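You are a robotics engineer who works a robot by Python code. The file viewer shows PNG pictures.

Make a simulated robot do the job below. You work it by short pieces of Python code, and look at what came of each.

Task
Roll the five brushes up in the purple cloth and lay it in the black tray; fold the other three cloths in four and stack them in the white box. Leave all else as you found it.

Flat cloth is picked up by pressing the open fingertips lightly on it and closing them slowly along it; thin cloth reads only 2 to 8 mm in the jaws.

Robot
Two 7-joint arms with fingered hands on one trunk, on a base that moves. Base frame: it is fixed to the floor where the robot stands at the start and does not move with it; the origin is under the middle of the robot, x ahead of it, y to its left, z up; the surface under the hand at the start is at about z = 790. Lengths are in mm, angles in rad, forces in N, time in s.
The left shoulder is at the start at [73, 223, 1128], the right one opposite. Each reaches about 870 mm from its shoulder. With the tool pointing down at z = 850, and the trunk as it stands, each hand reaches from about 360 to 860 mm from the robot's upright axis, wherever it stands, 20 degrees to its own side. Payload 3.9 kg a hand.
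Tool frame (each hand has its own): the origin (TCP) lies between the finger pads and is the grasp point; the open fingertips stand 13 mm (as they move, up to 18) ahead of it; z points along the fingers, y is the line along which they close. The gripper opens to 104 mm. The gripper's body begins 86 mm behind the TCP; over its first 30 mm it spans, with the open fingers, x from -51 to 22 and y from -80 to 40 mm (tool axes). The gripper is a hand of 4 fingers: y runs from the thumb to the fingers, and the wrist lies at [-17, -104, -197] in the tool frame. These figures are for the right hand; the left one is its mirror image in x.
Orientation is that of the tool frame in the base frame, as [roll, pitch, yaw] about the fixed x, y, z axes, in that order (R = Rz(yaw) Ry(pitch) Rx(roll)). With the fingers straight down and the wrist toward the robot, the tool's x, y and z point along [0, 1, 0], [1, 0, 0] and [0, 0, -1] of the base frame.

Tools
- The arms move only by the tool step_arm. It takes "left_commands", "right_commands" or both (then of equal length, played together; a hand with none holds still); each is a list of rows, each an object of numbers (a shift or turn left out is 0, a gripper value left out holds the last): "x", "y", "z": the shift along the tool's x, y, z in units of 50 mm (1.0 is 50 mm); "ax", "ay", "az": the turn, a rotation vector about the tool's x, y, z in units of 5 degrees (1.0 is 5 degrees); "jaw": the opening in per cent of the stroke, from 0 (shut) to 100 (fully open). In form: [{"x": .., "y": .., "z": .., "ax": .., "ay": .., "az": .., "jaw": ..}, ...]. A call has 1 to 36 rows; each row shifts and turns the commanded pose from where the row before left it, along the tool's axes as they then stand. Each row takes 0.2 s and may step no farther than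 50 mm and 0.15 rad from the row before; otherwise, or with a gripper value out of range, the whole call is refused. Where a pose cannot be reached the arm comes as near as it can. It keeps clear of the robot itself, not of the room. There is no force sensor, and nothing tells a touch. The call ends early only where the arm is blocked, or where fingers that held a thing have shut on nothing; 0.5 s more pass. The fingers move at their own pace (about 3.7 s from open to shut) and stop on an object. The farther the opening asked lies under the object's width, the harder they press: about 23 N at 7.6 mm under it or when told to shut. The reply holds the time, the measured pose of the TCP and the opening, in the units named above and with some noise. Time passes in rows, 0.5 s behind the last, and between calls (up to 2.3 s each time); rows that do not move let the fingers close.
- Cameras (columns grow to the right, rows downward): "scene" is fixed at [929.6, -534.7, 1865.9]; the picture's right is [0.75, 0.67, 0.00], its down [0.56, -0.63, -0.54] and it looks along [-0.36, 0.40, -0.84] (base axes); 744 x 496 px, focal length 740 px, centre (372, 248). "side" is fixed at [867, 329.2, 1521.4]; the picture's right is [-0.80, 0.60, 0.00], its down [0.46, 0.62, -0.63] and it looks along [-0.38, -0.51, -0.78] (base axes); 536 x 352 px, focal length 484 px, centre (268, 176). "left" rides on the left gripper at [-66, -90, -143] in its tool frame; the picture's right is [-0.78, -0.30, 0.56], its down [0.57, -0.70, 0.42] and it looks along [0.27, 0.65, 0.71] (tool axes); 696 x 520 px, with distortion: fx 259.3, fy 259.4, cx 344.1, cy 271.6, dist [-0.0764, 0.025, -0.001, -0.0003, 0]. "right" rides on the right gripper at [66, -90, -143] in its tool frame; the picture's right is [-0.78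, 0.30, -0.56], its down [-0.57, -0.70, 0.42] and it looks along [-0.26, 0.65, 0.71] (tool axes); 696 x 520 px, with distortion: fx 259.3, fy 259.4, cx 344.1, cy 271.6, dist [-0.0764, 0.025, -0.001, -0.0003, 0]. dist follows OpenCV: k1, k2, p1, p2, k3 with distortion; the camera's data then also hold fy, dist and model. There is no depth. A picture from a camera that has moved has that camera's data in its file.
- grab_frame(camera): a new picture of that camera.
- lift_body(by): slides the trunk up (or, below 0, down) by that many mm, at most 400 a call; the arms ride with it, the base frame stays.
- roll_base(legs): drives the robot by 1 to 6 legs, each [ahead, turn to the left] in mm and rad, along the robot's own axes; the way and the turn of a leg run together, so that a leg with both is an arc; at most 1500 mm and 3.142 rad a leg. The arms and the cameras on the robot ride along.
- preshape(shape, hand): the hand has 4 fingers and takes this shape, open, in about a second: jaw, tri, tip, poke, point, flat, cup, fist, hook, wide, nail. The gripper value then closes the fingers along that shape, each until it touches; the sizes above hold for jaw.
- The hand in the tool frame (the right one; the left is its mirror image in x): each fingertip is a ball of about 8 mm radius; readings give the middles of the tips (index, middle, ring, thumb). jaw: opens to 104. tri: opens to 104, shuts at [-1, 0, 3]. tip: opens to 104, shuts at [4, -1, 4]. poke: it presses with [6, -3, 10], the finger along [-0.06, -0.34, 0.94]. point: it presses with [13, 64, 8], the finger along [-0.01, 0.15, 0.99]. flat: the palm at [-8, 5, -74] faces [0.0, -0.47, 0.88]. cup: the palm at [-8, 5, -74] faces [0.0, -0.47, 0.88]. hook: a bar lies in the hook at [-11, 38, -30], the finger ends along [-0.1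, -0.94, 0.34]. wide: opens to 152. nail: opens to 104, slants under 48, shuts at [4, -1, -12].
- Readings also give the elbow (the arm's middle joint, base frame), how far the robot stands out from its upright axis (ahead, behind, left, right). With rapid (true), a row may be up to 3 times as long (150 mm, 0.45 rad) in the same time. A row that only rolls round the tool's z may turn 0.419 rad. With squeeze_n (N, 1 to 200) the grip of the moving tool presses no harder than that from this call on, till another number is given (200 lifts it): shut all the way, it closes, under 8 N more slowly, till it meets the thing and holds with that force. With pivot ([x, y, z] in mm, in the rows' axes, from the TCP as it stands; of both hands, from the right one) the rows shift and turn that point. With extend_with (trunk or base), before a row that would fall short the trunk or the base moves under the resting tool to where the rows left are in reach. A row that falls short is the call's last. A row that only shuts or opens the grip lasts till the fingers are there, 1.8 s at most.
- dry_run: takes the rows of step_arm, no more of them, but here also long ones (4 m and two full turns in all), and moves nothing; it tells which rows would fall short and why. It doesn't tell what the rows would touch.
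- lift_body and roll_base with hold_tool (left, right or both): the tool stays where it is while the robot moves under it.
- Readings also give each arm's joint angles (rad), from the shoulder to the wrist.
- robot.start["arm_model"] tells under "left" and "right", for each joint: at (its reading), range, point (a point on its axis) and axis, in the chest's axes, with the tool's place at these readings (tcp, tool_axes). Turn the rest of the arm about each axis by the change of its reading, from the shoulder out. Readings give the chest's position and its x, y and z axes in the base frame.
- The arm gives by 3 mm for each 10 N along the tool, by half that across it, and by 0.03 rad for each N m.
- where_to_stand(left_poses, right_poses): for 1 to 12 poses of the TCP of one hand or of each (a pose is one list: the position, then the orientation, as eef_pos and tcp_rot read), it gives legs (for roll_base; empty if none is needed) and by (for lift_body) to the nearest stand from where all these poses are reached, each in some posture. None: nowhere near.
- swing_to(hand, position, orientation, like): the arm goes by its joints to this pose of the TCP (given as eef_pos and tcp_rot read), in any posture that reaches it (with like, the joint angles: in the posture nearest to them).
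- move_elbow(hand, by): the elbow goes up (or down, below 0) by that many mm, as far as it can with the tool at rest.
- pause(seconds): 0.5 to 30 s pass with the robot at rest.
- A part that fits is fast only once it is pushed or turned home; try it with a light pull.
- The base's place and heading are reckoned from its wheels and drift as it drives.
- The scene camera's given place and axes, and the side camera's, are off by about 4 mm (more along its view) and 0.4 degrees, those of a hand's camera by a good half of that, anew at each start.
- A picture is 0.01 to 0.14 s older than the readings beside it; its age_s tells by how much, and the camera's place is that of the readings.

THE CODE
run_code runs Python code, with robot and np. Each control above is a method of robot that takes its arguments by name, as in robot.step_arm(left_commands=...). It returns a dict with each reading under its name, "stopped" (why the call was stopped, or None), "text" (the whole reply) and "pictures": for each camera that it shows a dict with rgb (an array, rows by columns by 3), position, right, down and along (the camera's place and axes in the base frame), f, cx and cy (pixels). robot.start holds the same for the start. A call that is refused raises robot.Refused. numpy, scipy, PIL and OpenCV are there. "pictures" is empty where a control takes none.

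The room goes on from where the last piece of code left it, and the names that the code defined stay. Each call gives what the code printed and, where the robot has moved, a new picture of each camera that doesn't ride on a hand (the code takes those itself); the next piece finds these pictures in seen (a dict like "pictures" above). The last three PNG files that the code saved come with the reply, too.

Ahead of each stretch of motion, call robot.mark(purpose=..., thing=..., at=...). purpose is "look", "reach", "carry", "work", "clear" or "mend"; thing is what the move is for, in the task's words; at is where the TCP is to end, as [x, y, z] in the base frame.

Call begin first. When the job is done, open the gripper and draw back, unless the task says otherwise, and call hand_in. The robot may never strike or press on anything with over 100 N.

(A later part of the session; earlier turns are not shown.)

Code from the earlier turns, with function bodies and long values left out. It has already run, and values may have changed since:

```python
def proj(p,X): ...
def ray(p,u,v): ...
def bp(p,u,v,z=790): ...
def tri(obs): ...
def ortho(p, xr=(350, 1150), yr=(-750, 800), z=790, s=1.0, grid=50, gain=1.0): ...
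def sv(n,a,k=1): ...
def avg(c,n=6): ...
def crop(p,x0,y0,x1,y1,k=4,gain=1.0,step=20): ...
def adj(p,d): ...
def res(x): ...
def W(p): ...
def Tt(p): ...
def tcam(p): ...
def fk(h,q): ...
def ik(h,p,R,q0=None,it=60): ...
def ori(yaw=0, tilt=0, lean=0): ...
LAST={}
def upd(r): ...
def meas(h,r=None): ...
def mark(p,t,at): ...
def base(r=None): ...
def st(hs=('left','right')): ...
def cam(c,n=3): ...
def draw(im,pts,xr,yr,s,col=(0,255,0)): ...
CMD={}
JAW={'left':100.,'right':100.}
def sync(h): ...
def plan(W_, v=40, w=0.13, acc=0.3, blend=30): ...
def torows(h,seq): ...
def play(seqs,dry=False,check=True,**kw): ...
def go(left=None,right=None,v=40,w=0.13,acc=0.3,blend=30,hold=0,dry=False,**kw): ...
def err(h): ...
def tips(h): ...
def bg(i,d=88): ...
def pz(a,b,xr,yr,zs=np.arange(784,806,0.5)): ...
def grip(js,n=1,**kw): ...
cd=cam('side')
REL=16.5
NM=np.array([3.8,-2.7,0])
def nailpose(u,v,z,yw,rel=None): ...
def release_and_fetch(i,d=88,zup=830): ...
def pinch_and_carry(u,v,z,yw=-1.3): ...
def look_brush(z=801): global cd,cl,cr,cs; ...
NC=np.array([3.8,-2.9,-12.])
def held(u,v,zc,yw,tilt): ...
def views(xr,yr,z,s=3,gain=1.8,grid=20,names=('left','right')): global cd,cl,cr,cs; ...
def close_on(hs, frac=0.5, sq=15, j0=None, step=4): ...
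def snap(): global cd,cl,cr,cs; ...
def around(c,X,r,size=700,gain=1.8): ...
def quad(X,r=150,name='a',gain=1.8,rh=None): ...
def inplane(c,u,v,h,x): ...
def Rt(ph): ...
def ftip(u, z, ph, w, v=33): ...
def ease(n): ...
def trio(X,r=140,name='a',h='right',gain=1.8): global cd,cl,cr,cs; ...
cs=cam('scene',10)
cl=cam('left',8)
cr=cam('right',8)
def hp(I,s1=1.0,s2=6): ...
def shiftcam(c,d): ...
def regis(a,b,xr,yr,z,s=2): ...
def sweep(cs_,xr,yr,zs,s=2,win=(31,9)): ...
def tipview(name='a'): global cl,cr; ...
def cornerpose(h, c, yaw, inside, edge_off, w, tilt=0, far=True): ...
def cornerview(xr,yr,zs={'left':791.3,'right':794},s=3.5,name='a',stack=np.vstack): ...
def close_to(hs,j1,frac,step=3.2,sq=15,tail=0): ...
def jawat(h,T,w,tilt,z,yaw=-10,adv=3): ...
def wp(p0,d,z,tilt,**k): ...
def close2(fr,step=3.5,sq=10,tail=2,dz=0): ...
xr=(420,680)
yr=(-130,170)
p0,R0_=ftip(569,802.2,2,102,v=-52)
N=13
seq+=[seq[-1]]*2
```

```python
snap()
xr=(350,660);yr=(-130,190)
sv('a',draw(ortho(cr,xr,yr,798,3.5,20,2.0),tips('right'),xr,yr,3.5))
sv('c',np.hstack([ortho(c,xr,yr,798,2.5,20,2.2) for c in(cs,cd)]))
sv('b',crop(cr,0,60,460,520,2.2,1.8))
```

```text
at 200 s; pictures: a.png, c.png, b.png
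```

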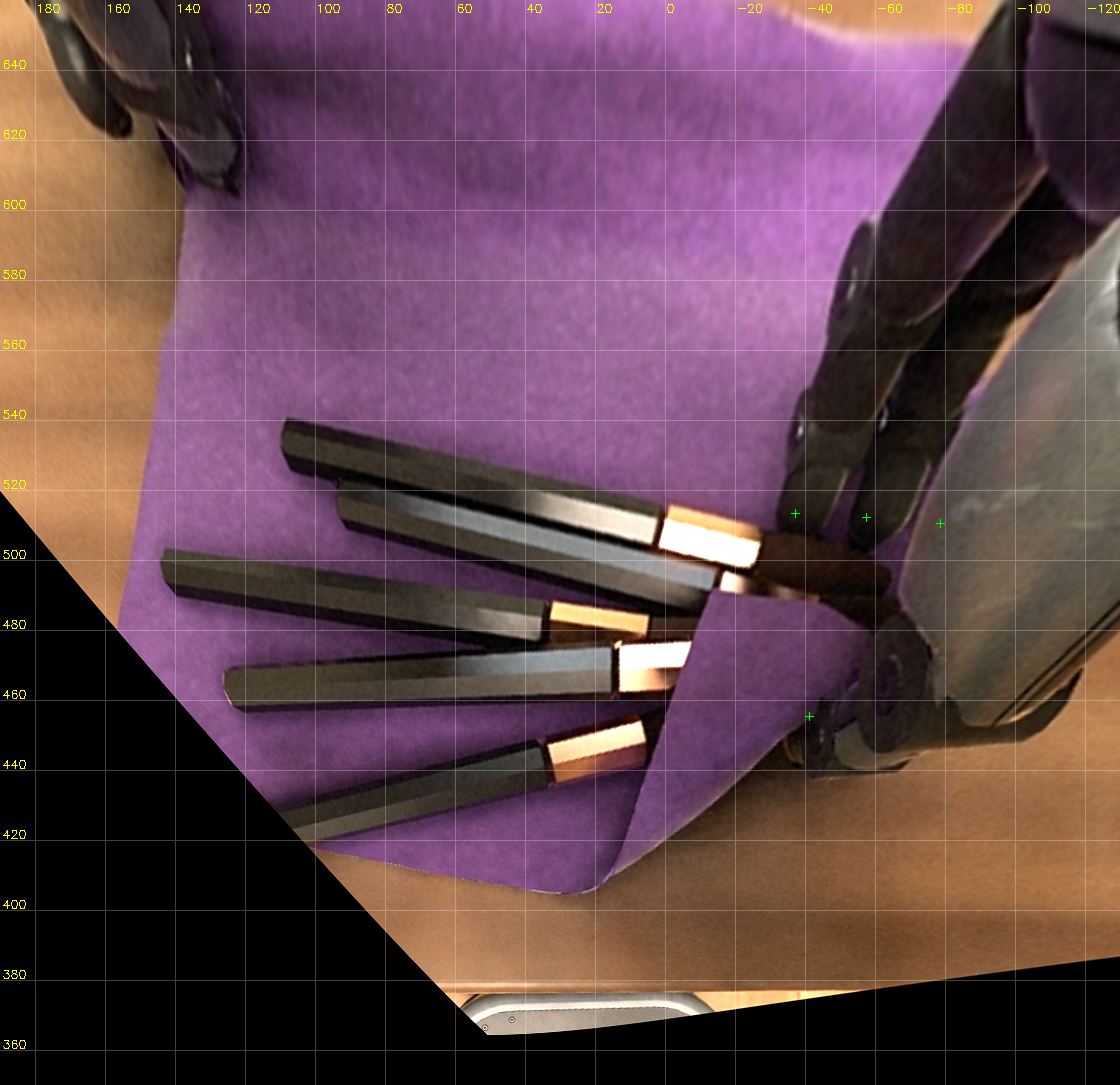

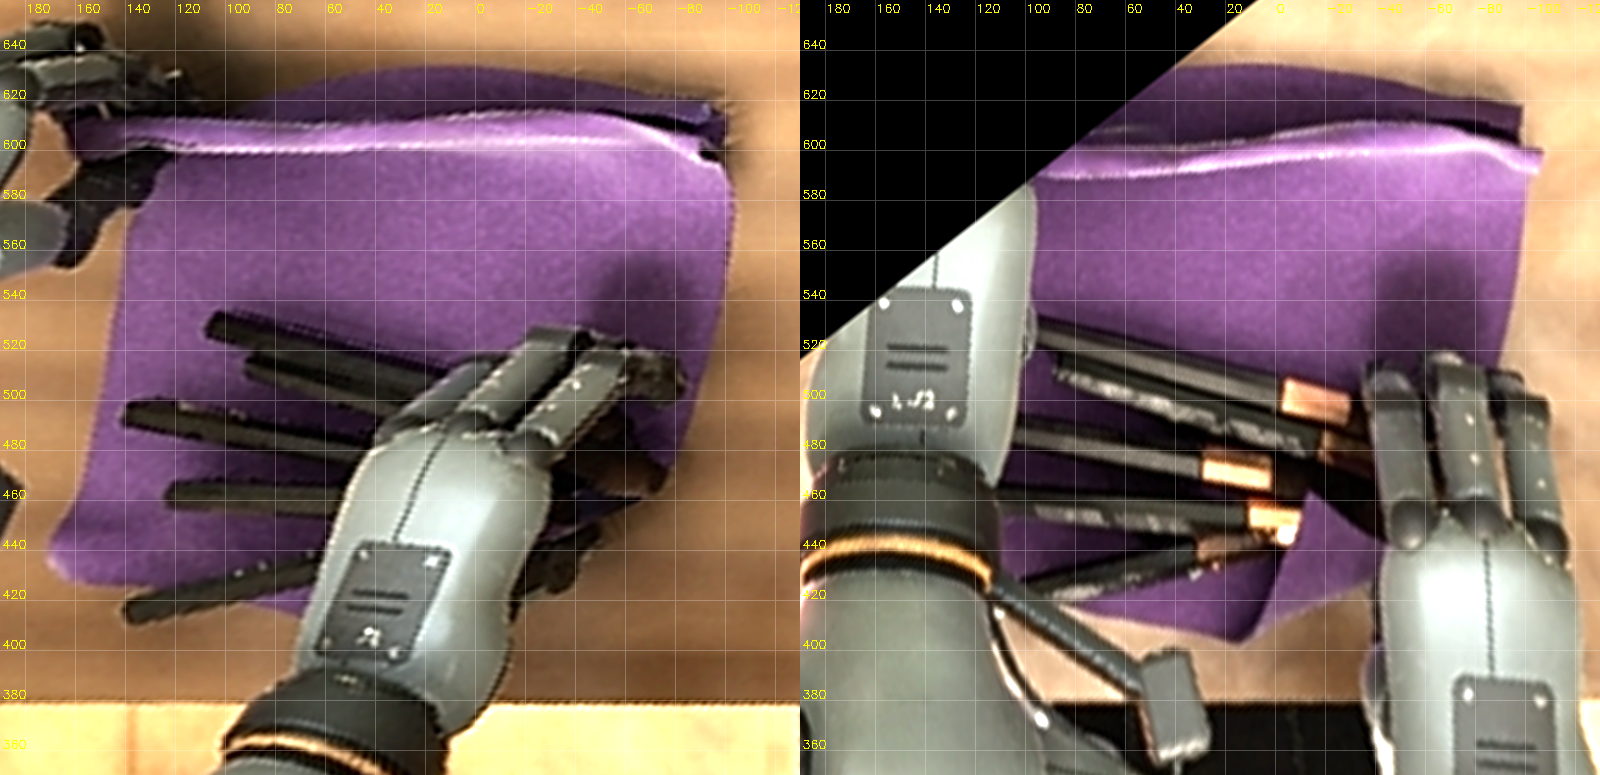

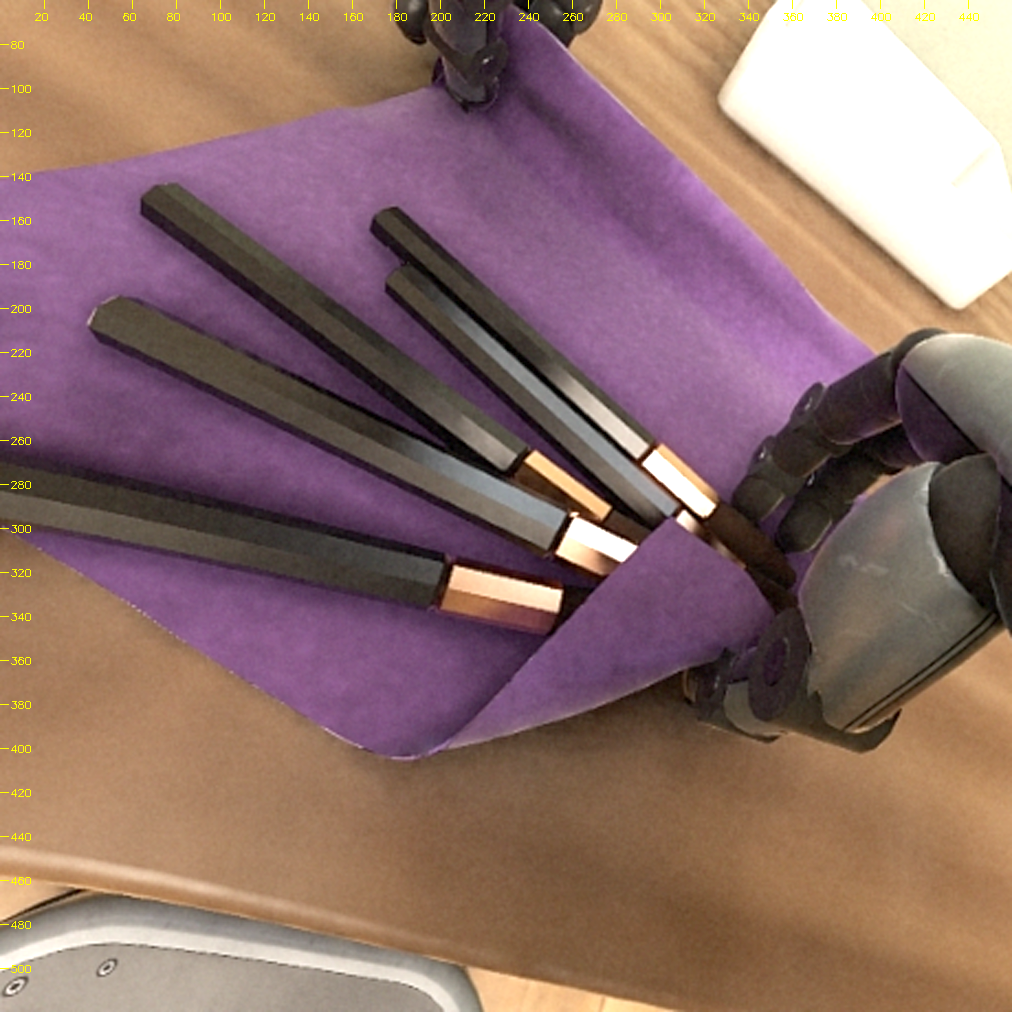

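```python
p,R=CMD['right']; l0=CMD['left'][0].copy()
mark('clear','the five brushes',p+[6,0,55])
play({'right':[(p+[2*k,0,0.5*k],R,JAW['right']+4*k) for k in(1,2,3)],'left':[(l0,CMD['left'][1],22)]*3})
go(right=[dict(p=p+[6,0,55],v=12,r=20),dict(p=[470,30,868],R=ori(-10))],left=[dict(p=l0+[0,0,55]),dict(p=[480,262,875],R=ori(-15))],v=24)
upd(robot.preshape(shape='nail',hand='right')); JAW['right']=100.
st(); snap()
xr=(360,680);yr=(-130,220)
sv('a',ortho(cr,xr,yr,801,3.2,20,2.0)); sv('b',ortho(cl,xr,yr,795,3.2,20,2.0))
sv('c',np.hstack([ortho(c,xr,yr,801,2.2,20,2.2) for c in(cs,cd)]))
```

```text
left [479.2 262.2 874.9] rot [ -0.1  -0.1 -15. ] w 22.4 jaw q [-0.5   0.58 -0.16  2.4   0.39 -1.1   0.12]
right [470.6  30.4 867.1] rot [ 0.  -0.1 -9.8] w 95.7 nail q [ 0.49  0.42 -1.4   2.06 -0.11 -1.79  1.7 ]
t 204.8 base [ 9.8361e+01 -1.2601e+01  1.9000e-02] chest z 1257.7 stopped None
at 205 s; pictures: scene, side, a.png, b.png, c.png
```

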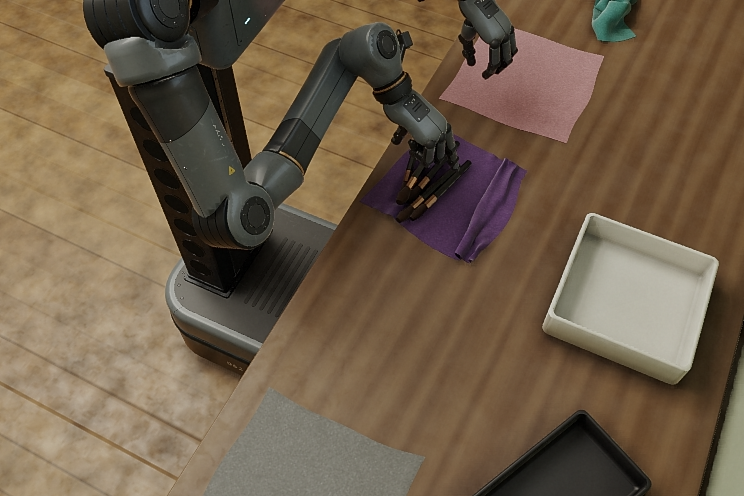

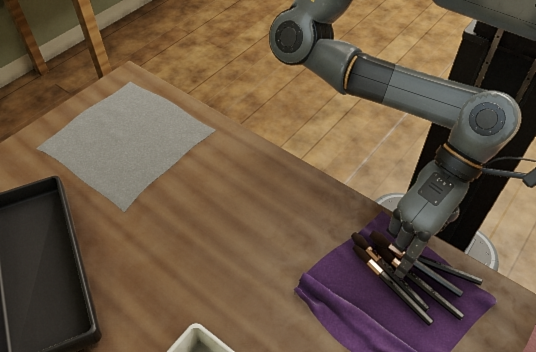

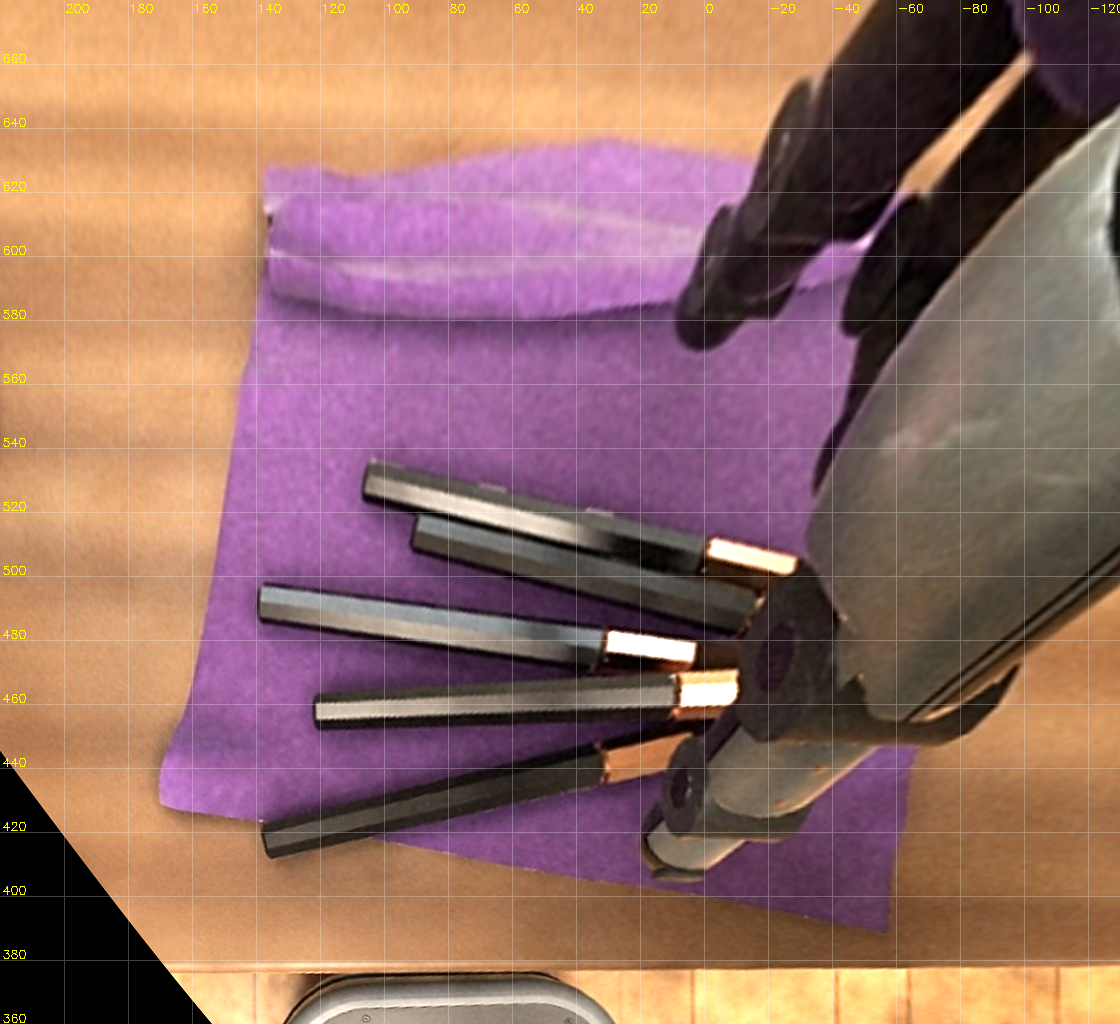

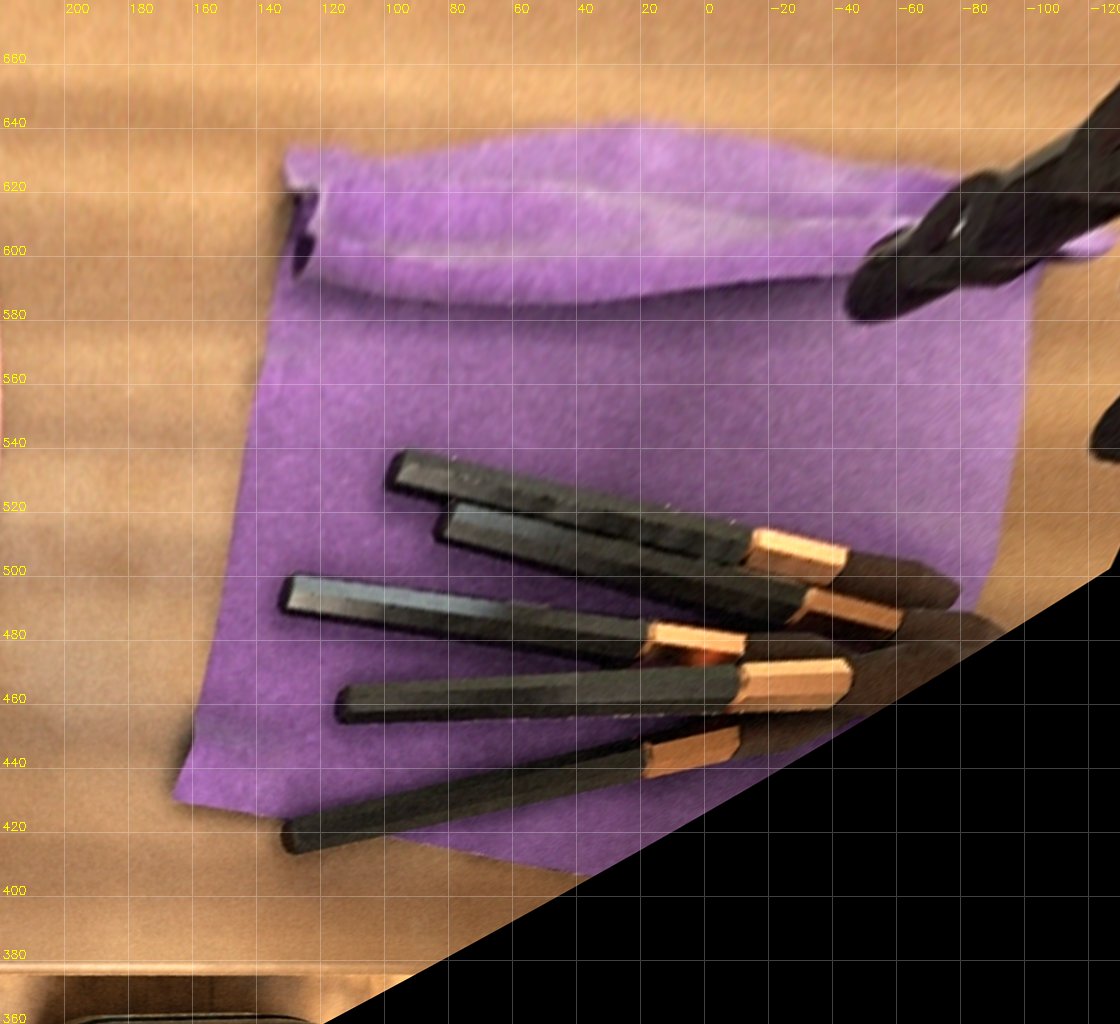

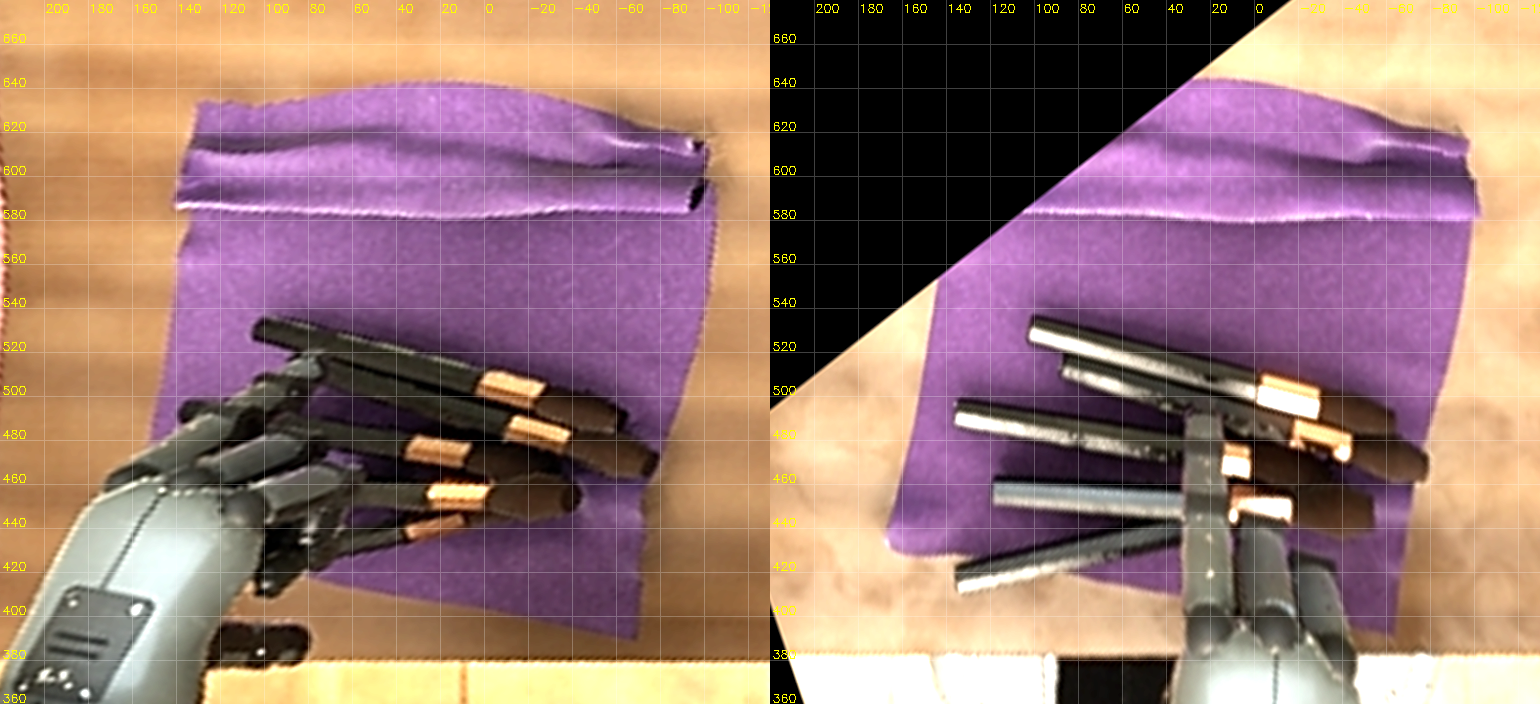

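```python
import inspect
st()
snap()
sv('a',cs['rgb']); sv('b',cd['rgb']); sv('c',np.hstack([cl['rgb'],cr['rgb']]))
```

```text
left [479.2 262.2 874.9] rot [ -0.1  -0.1 -15. ] w 22.4 jaw q [-0.5   0.58 -0.16  2.4   0.39 -1.1   0.12]
right [470.6  30.4 867.1] rot [ 0.  -0.1 -9.8] w 95.7 nail q [ 0.49  0.42 -1.4   2.06 -0.11 -1.79  1.7 ]
t 204.8 base [ 9.8361e+01 -1.2601e+01  1.9000e-02] chest z 1257.7 stopped None
at 205 s; pictures: a.png, b.png, c.png
```

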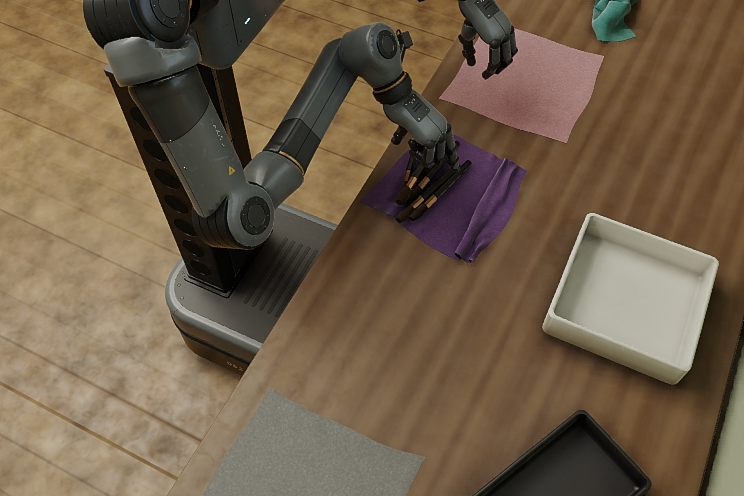

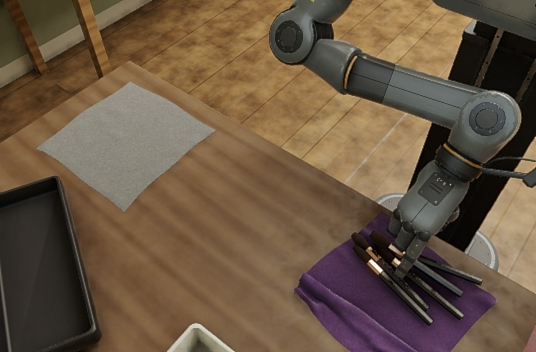

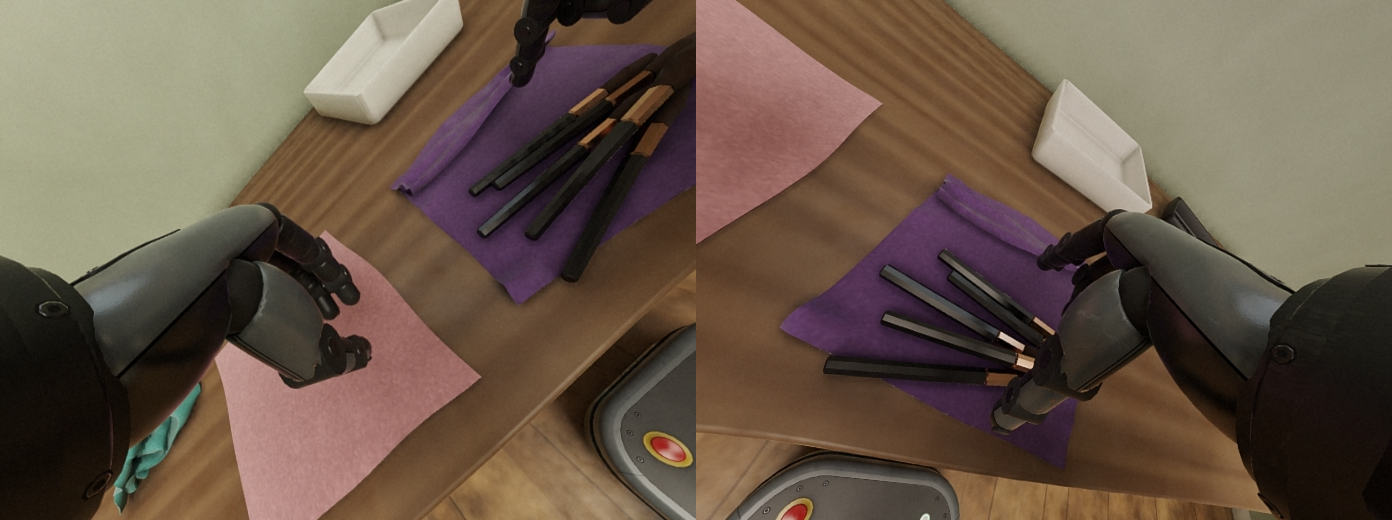

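```python
print(REL,NM,NC)
xr=(370,680);yr=(-130,200)
sv('a',np.hstack([ortho(cl,xr,yr,799,2.5,gain=2,grid=20),ortho(cr,xr,yr,799,2.5,gain=2,grid=20)]))
sv('b',np.hstack([ortho(cs,xr,yr,799,2.5,gain=2,grid=20),ortho(cd,xr,yr,799,2.5,gain=2,grid=20)]))
```

```text
16.5 [ 3.8 -2.7  0. ] [  3.8  -2.9 -12. ]
at 205 s; pictures: a.png, b.png
```

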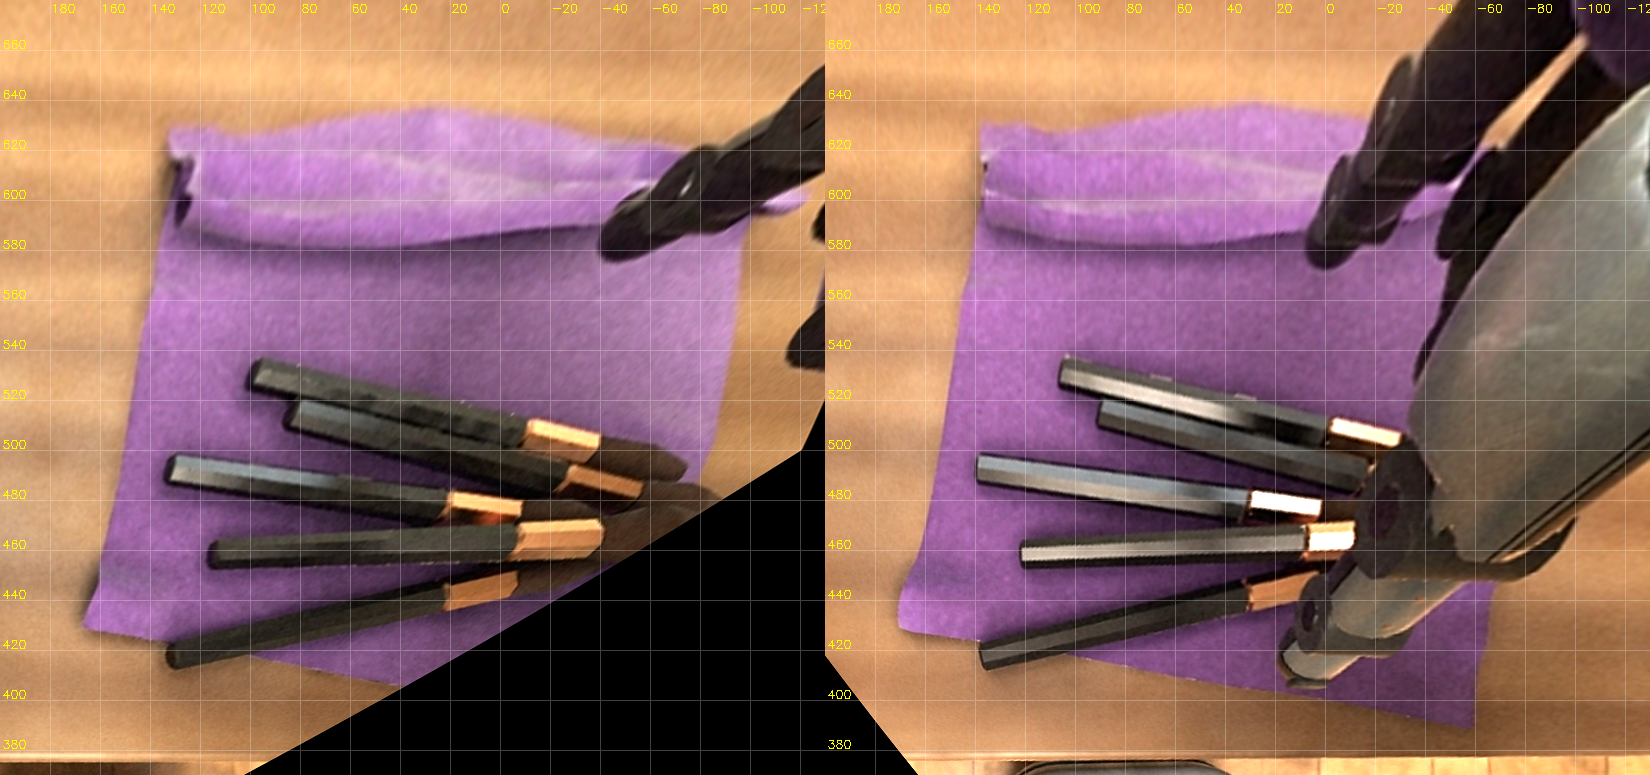

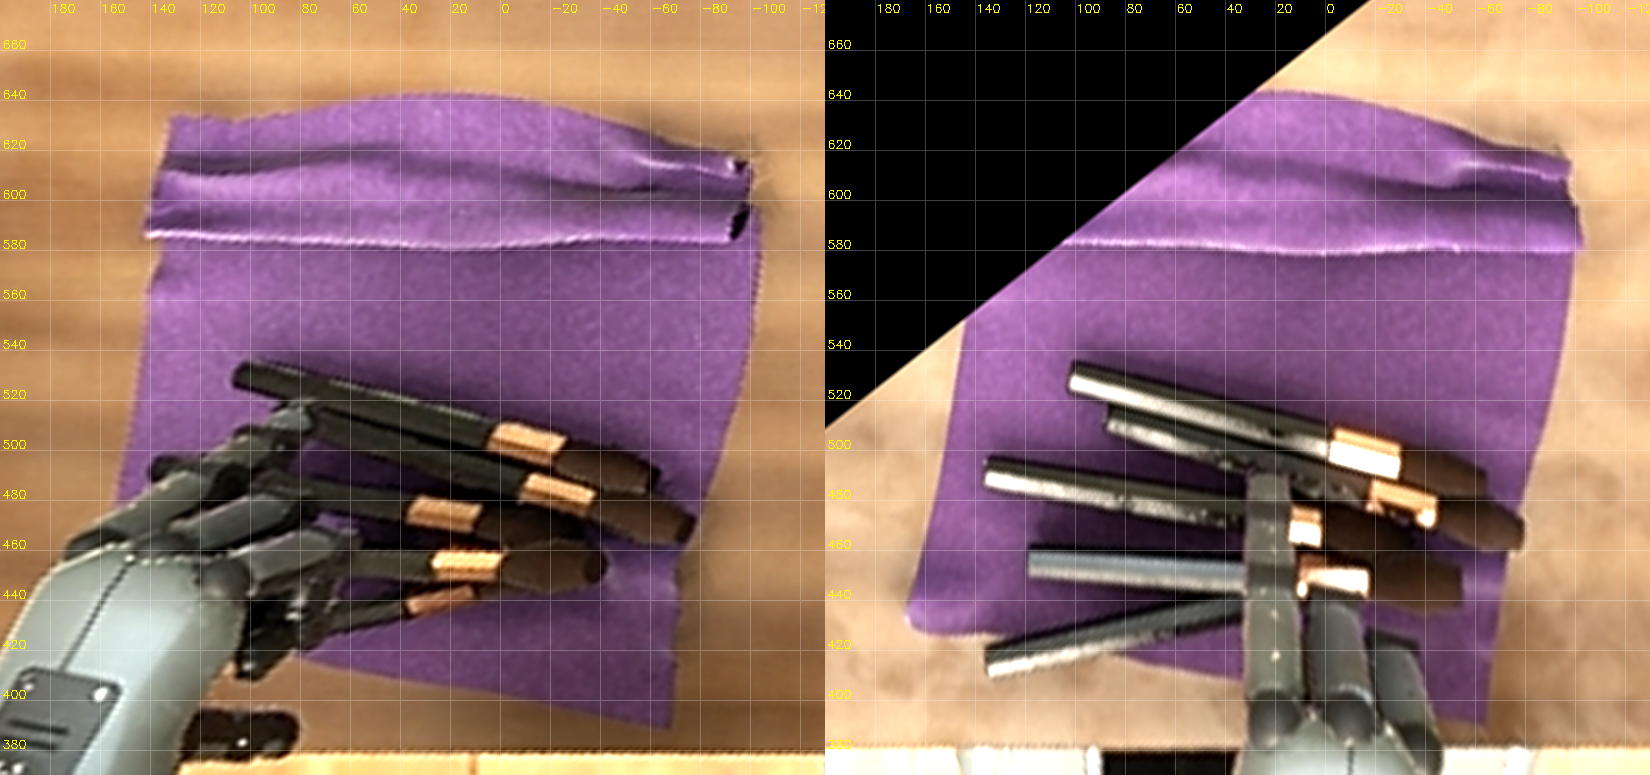

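```python
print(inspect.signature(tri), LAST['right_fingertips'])
def rays(L):
    A=np.zeros((3,3));b=np.zeros(3)
    for c,X in L:
        o=np.array(c['position']); d=np.array(X,float)-o; d/=np.linalg.norm(d); M=np.eye(3)-np.outer(d,d); A+=M; b+=M@o
    x=np.linalg.solve(A,b)
    return x.round(1),[round(float(np.linalg.norm(np.cross(x-np.array(c['position']),(np.array(X,float)-c['position'])/np.linalg.norm(np.array(X,float)-c['position'])))),1) for c,X in L]
xr=(400,560);yr=(-90,150)
sv('a',np.vstack([np.hstack([ortho(cl,xr,yr,806,3.5,gain=2.6,grid=20),ortho(cr,xr,yr,806,3.5,gain=2.6,grid=20)]),np.hstack([ortho(cs,xr,yr,806,3.5,gain=2.6,grid=20),ortho(cd,xr,yr,806,3.5,gain=2.6,grid=20)])]))
quad(np.array([470,20,805]),r=110,name='b',gain=2.4)
```

```text
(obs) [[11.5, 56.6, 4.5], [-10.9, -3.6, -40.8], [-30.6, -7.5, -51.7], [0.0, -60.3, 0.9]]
at 205 s; pictures: a.png, b.png
```

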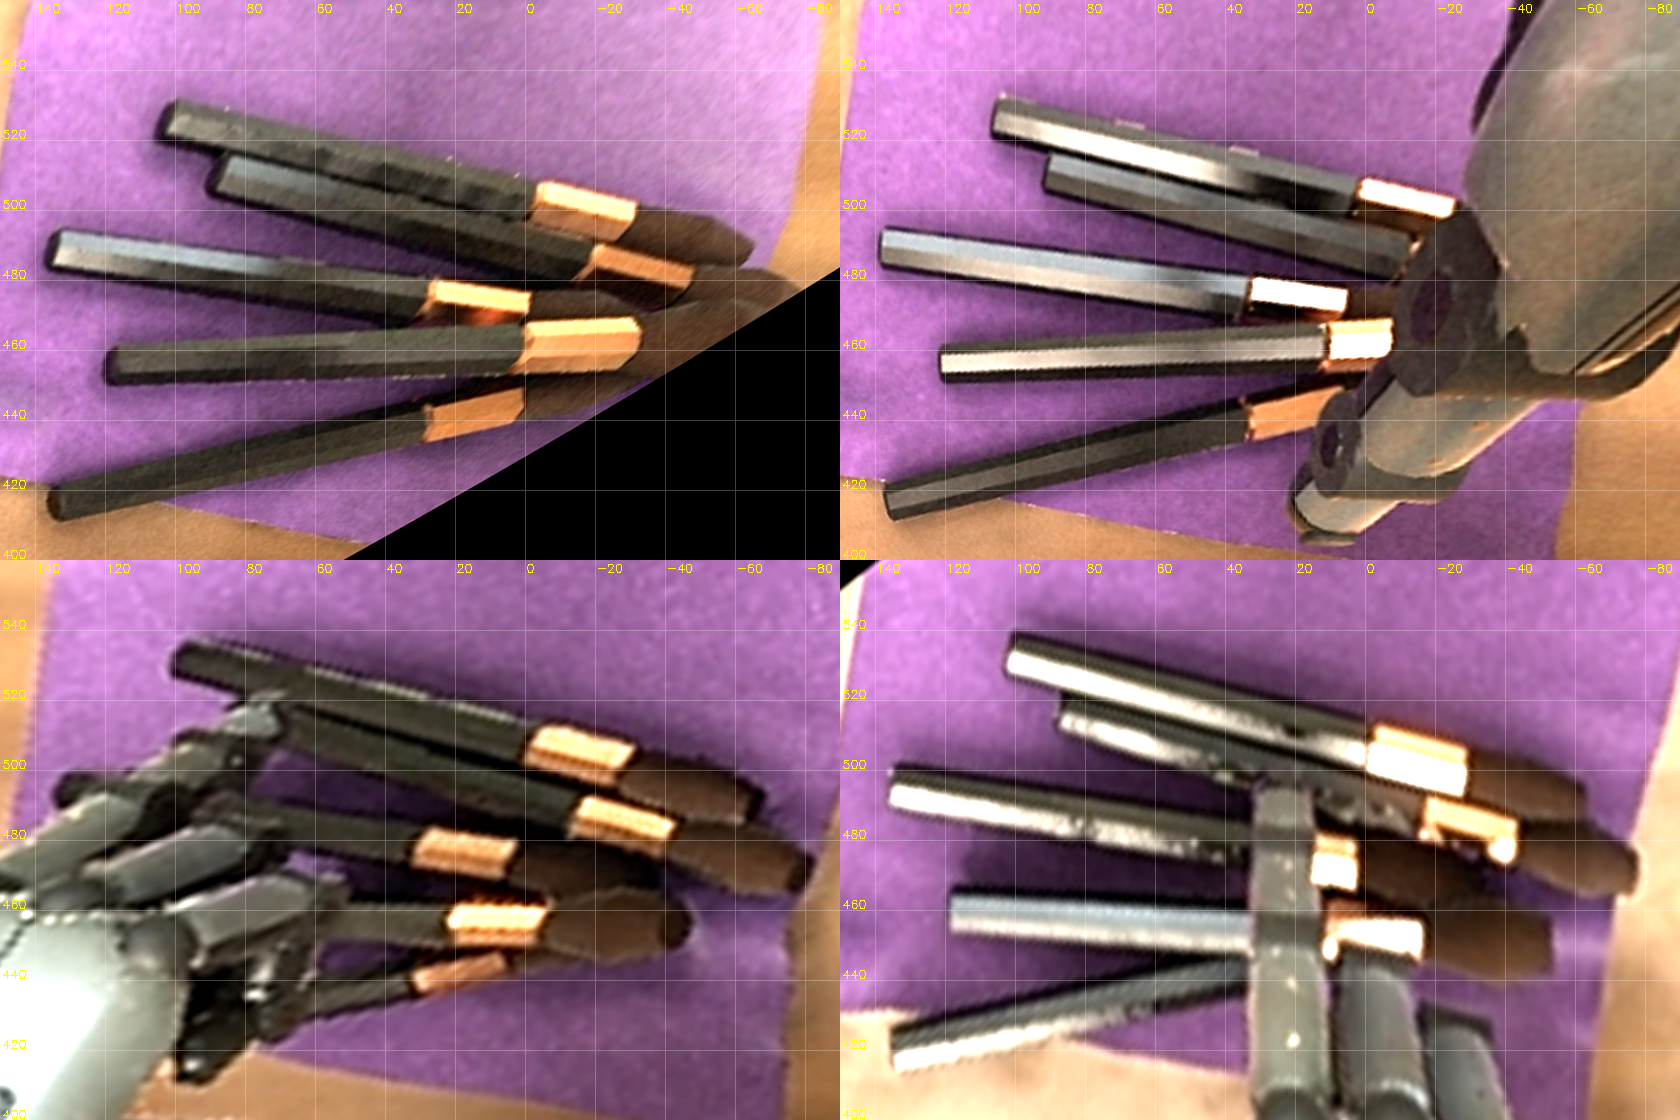

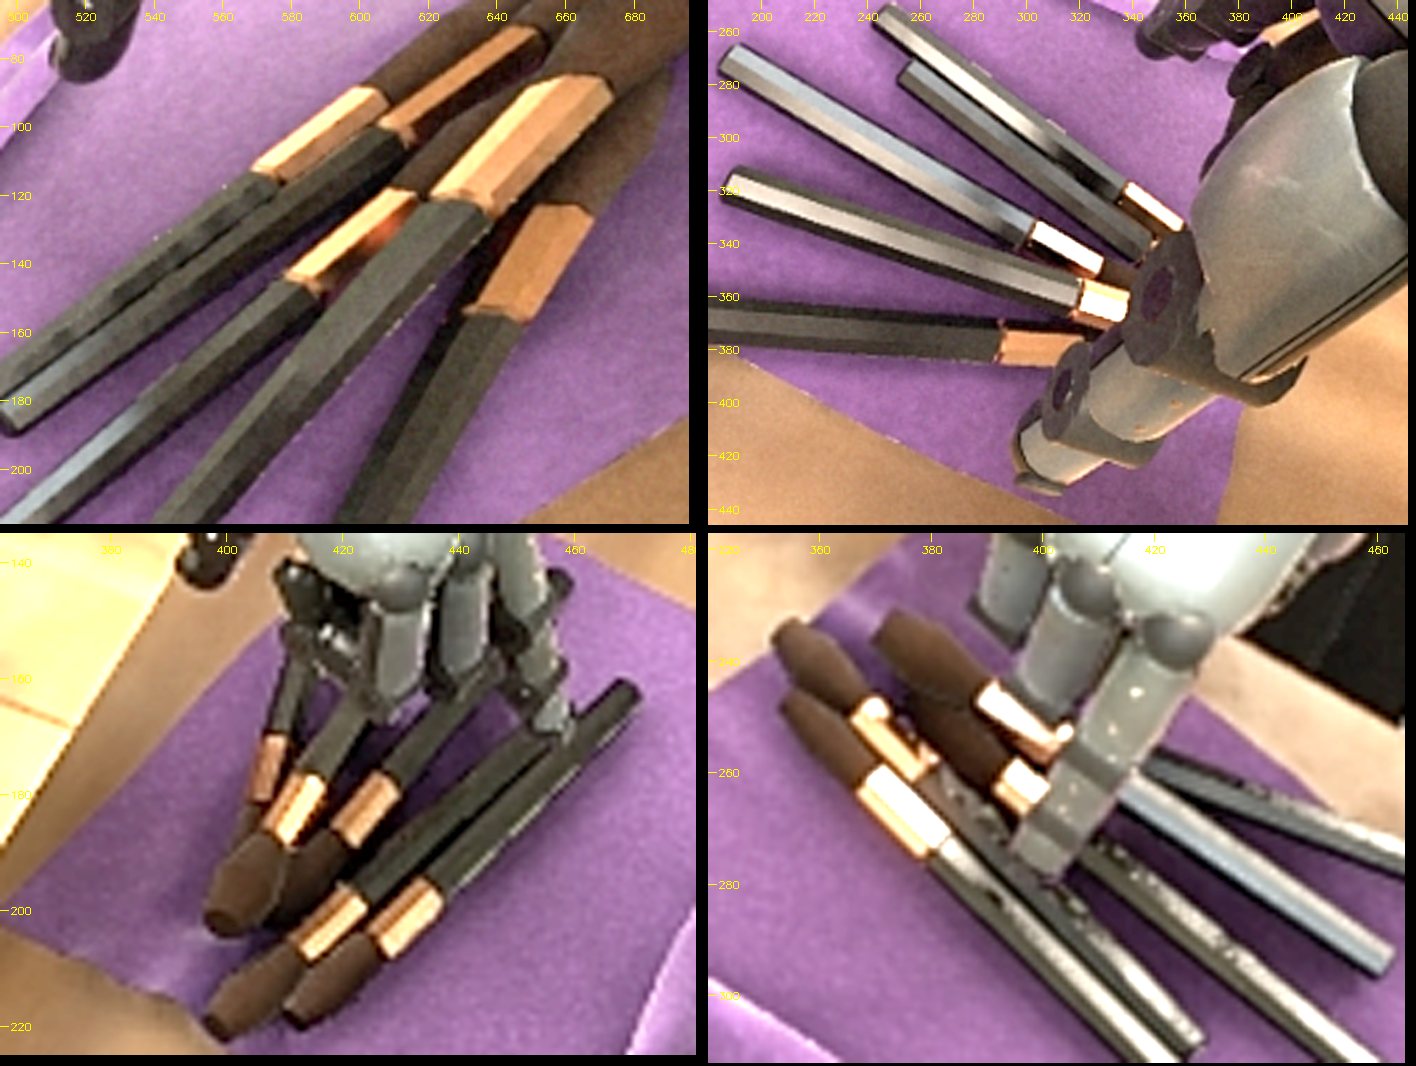

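```python
a=nailpose(518.5,76,818,-13.3)
mark('mend','the five brushes',nailpose(518.5,76,791,-13.3)['p'])
go(right=[dict(a,jaw=32)],v=8,w=0.05,hold=2)
st(['right']); print(LAST['right_fingertips']); print(tips('right').round(1),err('right'))
cr=cam('right'); cl=cam('left')
xr=(420,580);yr=(-40,170)
sv('a',np.hstack([ortho(cl,xr,yr,801,3.5,gain=2.6,grid=20),ortho(cr,xr,yr,801,3.5,gain=2.6,grid=20)]))
```

```text
right [519.5  71.9 817.6] rot [ -0.1  -0.  -29.7] w 33.9 nail q [ 0.52  0.12 -1.33  1.59 -0.09 -1.82  1.92]
t 207.8 base [ 9.8361e+01 -1.2601e+01  1.9000e-02] chest z 1257.8 stopped None
[[9.3, 23.3, -12.3], [-10.7, -3.3, -45.9], [-30.6, -7.4, -53.5], [1.0, -25.4, -14.2]]
[[544.3  68.4 829.9]
 [511.3  64.3 863.5]
 [497.9  49.1 871.2]
 [497.9  85.3 831.8]] (array([ 0.5,  0.5, -0.4]), array([-0.11,  0.04,  0.13]))
at 208 s; pictures: scene, side, a.png
```

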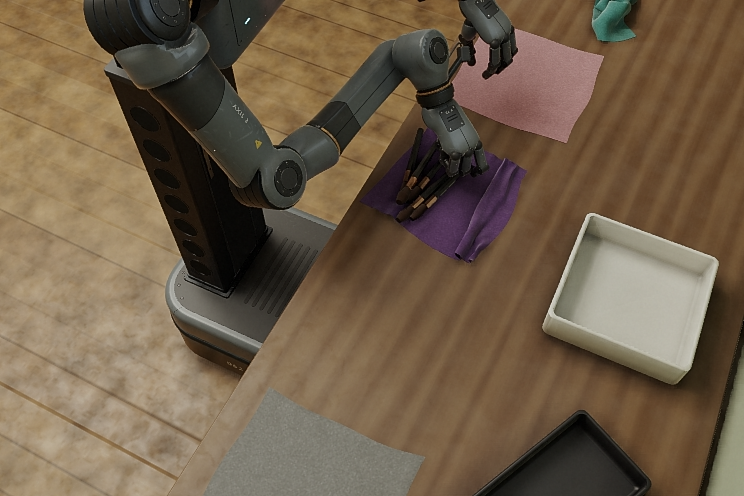

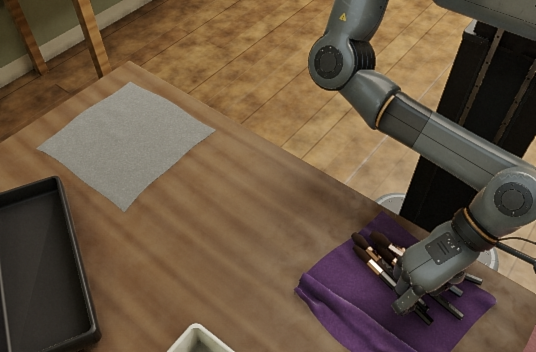

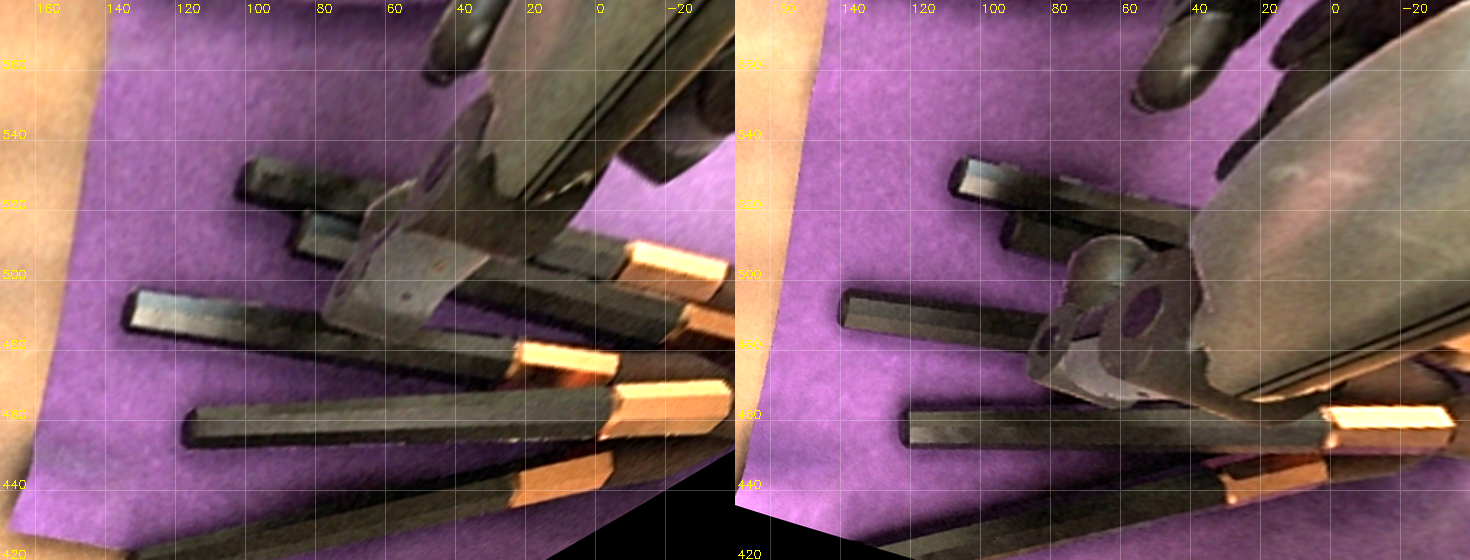

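```python
upd(robot.preshape(shape='tip',hand='right')); JAW['right']=100
def tippose(u,v,z,yw,rel=10.5,m=(4.5,-1.0,3.0)):
    R=ori(yw-rel); return dict(p=np.array([u,v,z],float)-R@np.array(m),R=R)
a=tippose(516,68,819,-13.3)
go(right=[dict(a,jaw=31)],v=3,w=0.02,hold=6)
st(['right']); print(LAST['right_fingertips']); print(tips('right').round(1),err('right'))
quad(np.array([510,70,815]),r=110,name='b',gain=2.4) if snap() is None else 0
```

```text
right [515.3  63.7 821. ] rot [ -0.1  -0.1 -23.7] w 33.9 tip q [ 0.52  0.2  -1.36  1.68 -0.08 -1.78  1.86]
t 211.4 base [ 9.8361e+01 -1.2601e+01  1.9000e-02] chest z 1257.9 stopped None
[[8.6, 23.3, 4.4], [-11.3, -3.1, -44.8], [-30.6, -7.4, -53.5], [0.1, -24.7, 2.6]]
[[540.1  62.2 816.6]
 [507.9  54.7 865.8]
 [496.2  38.8 874.5]
 [492.7  73.7 818.4]] (array([ 0.2,  0.2, -1. ]), array([-0.14, -0.04,  0.09]))
at 211 s; pictures: scene, side, b.png
```

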